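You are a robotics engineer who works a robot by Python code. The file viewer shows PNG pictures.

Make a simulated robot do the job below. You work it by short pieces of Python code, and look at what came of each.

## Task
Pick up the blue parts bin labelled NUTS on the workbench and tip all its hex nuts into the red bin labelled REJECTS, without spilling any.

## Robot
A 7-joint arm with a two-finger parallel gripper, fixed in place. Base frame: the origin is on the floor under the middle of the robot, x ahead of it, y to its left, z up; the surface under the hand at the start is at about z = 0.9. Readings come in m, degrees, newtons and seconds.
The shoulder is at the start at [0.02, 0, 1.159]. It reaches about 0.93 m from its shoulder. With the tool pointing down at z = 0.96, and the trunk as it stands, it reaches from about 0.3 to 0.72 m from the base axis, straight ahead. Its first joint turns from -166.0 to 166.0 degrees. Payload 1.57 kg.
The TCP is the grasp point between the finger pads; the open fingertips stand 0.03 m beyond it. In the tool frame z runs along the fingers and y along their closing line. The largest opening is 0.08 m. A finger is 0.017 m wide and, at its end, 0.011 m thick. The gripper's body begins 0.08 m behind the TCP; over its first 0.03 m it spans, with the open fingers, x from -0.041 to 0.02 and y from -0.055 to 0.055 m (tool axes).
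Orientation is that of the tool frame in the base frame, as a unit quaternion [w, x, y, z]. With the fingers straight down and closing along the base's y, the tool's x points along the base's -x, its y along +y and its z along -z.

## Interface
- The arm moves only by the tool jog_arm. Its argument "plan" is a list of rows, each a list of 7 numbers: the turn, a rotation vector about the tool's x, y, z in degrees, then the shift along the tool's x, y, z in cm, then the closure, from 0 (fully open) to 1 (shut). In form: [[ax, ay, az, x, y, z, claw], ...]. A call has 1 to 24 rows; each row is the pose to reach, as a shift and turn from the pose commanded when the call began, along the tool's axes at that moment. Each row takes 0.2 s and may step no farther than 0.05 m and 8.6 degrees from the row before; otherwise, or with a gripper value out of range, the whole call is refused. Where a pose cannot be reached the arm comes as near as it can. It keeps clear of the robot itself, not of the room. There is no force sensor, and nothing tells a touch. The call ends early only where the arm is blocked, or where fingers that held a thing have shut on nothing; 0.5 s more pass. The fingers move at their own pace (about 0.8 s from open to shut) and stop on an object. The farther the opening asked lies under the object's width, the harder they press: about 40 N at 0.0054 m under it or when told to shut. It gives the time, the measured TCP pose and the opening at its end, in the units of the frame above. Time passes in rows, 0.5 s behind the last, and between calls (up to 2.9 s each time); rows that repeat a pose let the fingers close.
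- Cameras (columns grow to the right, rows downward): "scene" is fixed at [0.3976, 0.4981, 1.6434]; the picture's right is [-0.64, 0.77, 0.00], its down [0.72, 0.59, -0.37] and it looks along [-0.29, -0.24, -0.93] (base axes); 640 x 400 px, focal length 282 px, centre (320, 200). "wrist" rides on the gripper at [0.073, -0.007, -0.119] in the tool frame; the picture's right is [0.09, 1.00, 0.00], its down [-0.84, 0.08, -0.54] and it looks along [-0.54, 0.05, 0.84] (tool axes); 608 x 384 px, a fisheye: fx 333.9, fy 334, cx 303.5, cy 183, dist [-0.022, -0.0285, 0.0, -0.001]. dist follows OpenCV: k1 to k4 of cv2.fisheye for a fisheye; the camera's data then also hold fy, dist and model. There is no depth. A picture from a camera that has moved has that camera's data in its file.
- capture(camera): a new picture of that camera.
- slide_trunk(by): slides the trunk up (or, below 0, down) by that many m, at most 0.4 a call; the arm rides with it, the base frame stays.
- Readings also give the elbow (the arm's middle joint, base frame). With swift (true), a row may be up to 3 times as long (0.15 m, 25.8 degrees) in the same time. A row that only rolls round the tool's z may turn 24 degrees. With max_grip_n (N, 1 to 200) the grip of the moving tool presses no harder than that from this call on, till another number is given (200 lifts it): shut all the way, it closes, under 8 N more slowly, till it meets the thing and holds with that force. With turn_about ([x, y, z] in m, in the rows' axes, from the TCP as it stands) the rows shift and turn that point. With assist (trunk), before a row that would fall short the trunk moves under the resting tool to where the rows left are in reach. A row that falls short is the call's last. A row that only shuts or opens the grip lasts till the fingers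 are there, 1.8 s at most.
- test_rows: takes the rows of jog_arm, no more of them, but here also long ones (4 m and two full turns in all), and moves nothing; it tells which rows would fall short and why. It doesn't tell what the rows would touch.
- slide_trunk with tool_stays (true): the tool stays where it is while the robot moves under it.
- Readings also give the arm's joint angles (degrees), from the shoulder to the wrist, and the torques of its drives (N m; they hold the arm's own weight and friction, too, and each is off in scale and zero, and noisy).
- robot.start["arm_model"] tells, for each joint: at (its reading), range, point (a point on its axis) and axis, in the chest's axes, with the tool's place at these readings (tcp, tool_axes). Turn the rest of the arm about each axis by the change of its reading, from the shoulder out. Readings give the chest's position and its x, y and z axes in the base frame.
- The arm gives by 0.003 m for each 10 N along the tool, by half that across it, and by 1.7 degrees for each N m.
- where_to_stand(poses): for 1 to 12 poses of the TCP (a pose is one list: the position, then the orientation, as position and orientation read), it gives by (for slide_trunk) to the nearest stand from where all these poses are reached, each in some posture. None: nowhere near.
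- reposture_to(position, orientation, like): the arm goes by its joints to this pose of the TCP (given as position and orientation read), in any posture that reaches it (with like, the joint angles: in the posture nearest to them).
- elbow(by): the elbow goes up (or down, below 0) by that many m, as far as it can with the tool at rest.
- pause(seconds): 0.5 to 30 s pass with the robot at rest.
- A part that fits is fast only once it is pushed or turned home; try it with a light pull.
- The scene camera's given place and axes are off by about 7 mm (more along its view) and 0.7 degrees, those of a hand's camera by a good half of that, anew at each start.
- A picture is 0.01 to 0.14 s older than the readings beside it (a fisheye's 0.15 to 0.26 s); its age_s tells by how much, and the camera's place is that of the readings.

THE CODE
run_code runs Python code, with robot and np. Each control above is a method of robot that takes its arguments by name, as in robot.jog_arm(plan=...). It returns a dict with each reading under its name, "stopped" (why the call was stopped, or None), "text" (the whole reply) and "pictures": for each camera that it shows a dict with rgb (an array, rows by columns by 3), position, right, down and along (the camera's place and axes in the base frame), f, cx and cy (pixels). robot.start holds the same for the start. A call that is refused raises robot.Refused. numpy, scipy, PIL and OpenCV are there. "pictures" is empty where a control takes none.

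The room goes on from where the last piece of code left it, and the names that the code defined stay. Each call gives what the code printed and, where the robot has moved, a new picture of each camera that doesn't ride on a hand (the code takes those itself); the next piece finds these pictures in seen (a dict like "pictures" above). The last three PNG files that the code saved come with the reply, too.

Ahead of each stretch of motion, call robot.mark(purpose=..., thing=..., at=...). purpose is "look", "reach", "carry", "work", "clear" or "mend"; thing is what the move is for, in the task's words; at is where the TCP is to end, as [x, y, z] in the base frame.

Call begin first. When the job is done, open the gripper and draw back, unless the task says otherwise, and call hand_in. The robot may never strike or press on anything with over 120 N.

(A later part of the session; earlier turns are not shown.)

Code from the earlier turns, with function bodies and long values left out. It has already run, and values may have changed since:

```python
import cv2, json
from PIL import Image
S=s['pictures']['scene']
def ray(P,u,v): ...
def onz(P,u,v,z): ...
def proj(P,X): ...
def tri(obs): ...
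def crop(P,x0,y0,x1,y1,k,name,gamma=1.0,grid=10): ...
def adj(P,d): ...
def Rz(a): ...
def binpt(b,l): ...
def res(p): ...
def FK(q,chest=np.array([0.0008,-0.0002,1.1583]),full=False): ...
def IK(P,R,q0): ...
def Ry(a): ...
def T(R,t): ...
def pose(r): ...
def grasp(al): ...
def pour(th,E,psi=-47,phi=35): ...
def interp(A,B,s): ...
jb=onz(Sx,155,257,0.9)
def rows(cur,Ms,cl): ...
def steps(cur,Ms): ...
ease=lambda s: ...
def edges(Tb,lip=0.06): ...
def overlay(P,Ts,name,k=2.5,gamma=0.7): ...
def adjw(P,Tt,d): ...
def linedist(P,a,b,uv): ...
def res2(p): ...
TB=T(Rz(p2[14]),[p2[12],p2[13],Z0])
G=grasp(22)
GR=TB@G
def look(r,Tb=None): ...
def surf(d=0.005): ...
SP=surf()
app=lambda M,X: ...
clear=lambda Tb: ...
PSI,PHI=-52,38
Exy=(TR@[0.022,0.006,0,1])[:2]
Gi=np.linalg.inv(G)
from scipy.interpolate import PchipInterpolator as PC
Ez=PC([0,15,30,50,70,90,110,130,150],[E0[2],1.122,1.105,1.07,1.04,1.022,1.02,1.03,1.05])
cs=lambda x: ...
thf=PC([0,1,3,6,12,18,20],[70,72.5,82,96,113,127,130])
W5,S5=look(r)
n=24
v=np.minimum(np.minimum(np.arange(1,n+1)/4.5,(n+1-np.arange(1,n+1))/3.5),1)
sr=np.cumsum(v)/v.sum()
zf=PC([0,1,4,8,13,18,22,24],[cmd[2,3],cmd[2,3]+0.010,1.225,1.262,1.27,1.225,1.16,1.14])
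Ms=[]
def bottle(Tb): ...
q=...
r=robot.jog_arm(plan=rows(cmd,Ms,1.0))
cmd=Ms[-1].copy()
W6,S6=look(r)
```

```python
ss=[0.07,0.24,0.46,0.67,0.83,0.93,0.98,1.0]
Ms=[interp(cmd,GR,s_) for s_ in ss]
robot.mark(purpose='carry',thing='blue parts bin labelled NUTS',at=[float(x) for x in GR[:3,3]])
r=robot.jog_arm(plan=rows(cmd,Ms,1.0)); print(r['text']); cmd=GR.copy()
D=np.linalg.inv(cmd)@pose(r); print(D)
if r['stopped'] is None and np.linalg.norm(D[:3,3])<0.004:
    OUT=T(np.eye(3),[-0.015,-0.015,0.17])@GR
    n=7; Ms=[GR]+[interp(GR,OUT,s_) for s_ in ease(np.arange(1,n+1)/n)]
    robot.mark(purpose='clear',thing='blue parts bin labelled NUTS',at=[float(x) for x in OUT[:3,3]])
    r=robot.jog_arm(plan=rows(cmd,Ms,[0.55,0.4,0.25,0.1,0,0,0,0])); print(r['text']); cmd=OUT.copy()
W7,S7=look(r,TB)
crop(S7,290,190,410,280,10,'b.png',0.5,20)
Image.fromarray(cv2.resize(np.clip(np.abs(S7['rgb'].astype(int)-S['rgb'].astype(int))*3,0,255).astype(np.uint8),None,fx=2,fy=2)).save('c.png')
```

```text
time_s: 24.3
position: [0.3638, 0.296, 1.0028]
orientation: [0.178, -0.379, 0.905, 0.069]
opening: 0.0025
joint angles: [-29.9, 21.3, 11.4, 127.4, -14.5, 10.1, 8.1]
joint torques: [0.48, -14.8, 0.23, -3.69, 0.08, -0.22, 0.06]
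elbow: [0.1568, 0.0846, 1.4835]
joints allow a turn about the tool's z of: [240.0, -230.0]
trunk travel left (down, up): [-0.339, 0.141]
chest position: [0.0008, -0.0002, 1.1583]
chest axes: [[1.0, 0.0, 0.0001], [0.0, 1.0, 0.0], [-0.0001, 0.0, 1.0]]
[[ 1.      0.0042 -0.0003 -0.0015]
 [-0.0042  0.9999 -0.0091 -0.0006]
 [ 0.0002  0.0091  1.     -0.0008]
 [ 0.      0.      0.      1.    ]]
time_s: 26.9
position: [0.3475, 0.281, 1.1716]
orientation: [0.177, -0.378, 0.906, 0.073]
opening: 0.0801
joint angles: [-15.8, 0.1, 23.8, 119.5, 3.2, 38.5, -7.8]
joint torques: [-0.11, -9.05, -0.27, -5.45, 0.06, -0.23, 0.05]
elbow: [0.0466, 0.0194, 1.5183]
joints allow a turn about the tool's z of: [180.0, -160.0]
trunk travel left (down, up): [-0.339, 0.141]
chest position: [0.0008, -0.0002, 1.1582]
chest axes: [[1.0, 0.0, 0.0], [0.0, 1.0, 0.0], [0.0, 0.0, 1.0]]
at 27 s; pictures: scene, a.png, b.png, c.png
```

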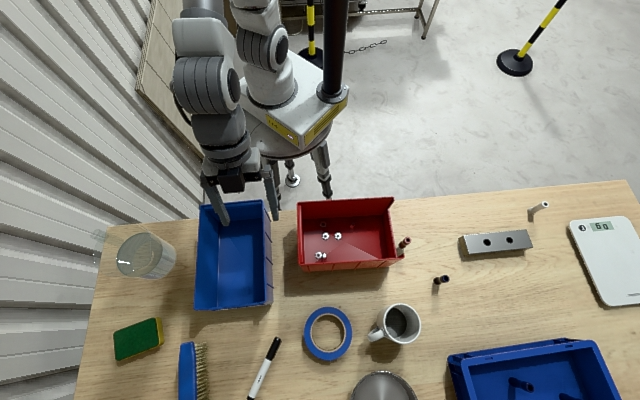

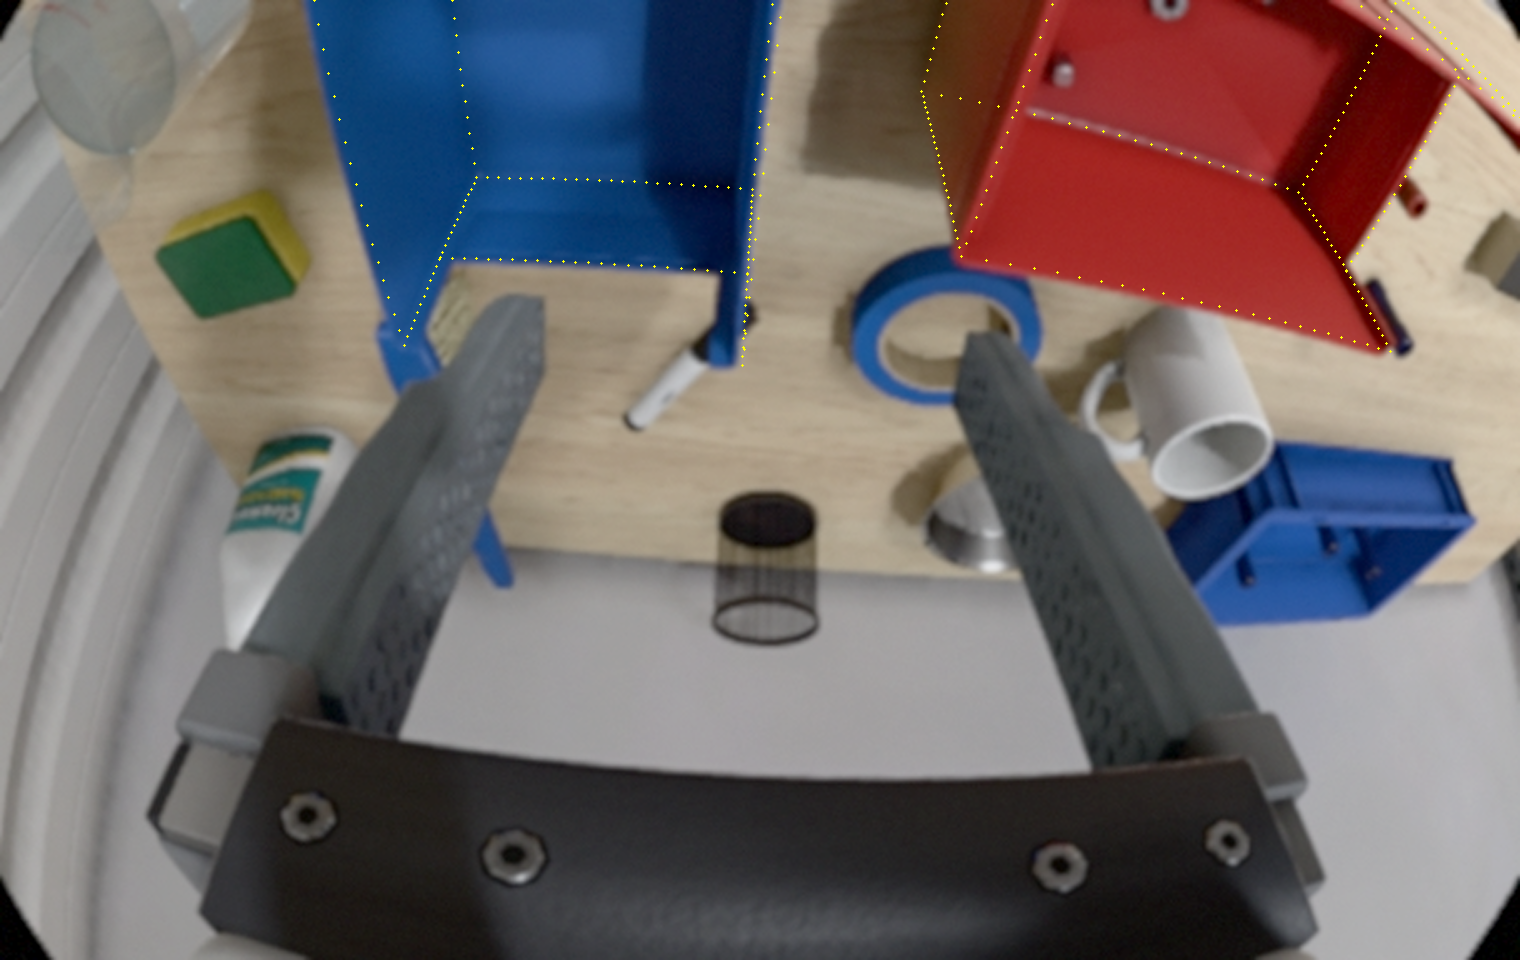

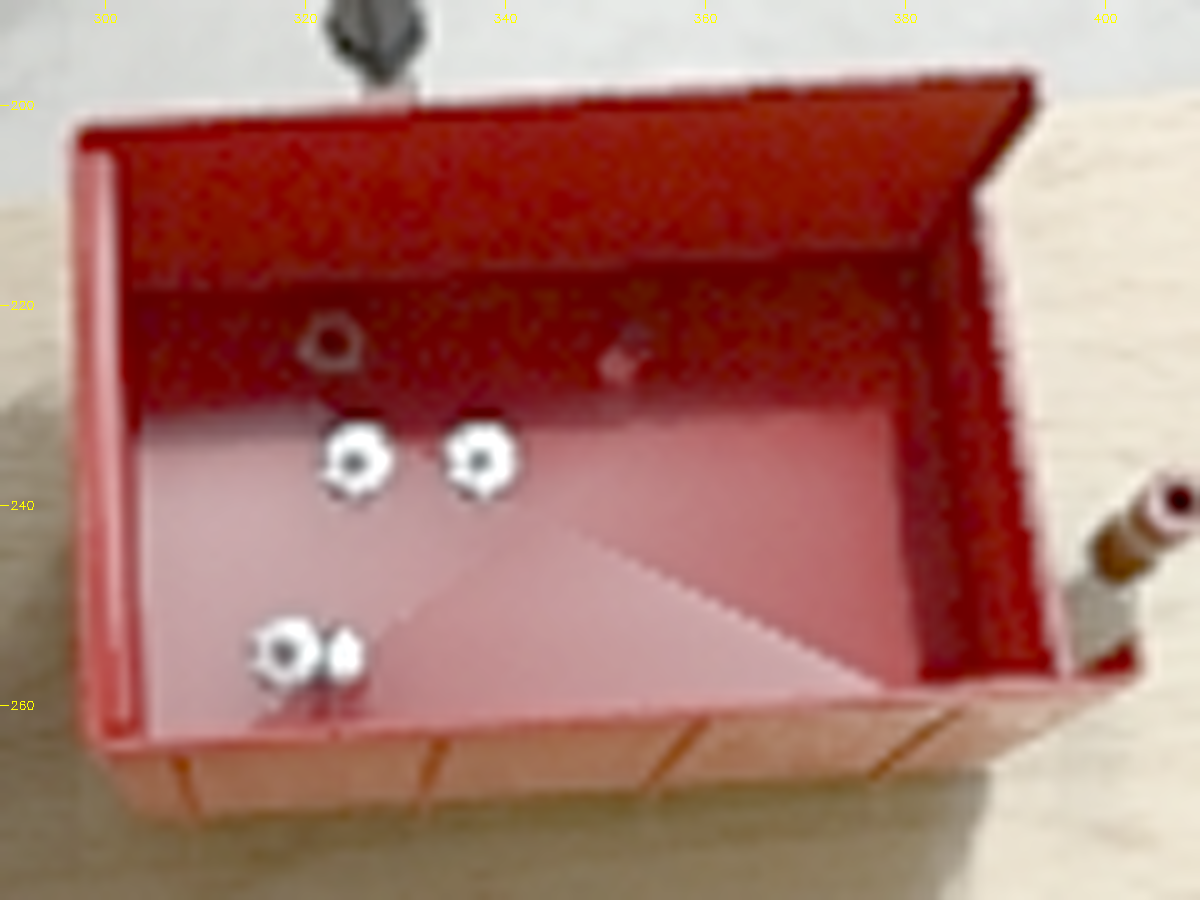

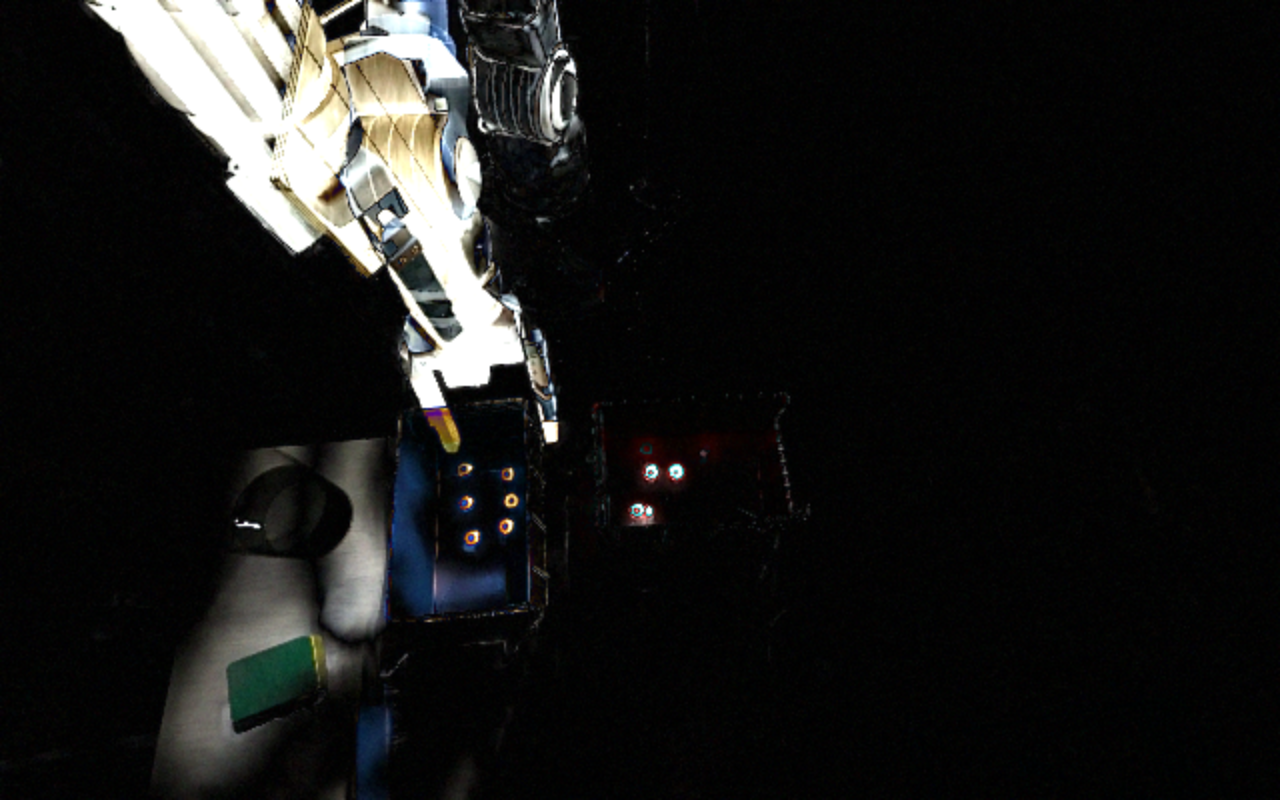

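Request:
hand_in()

```text
Handed in.
```

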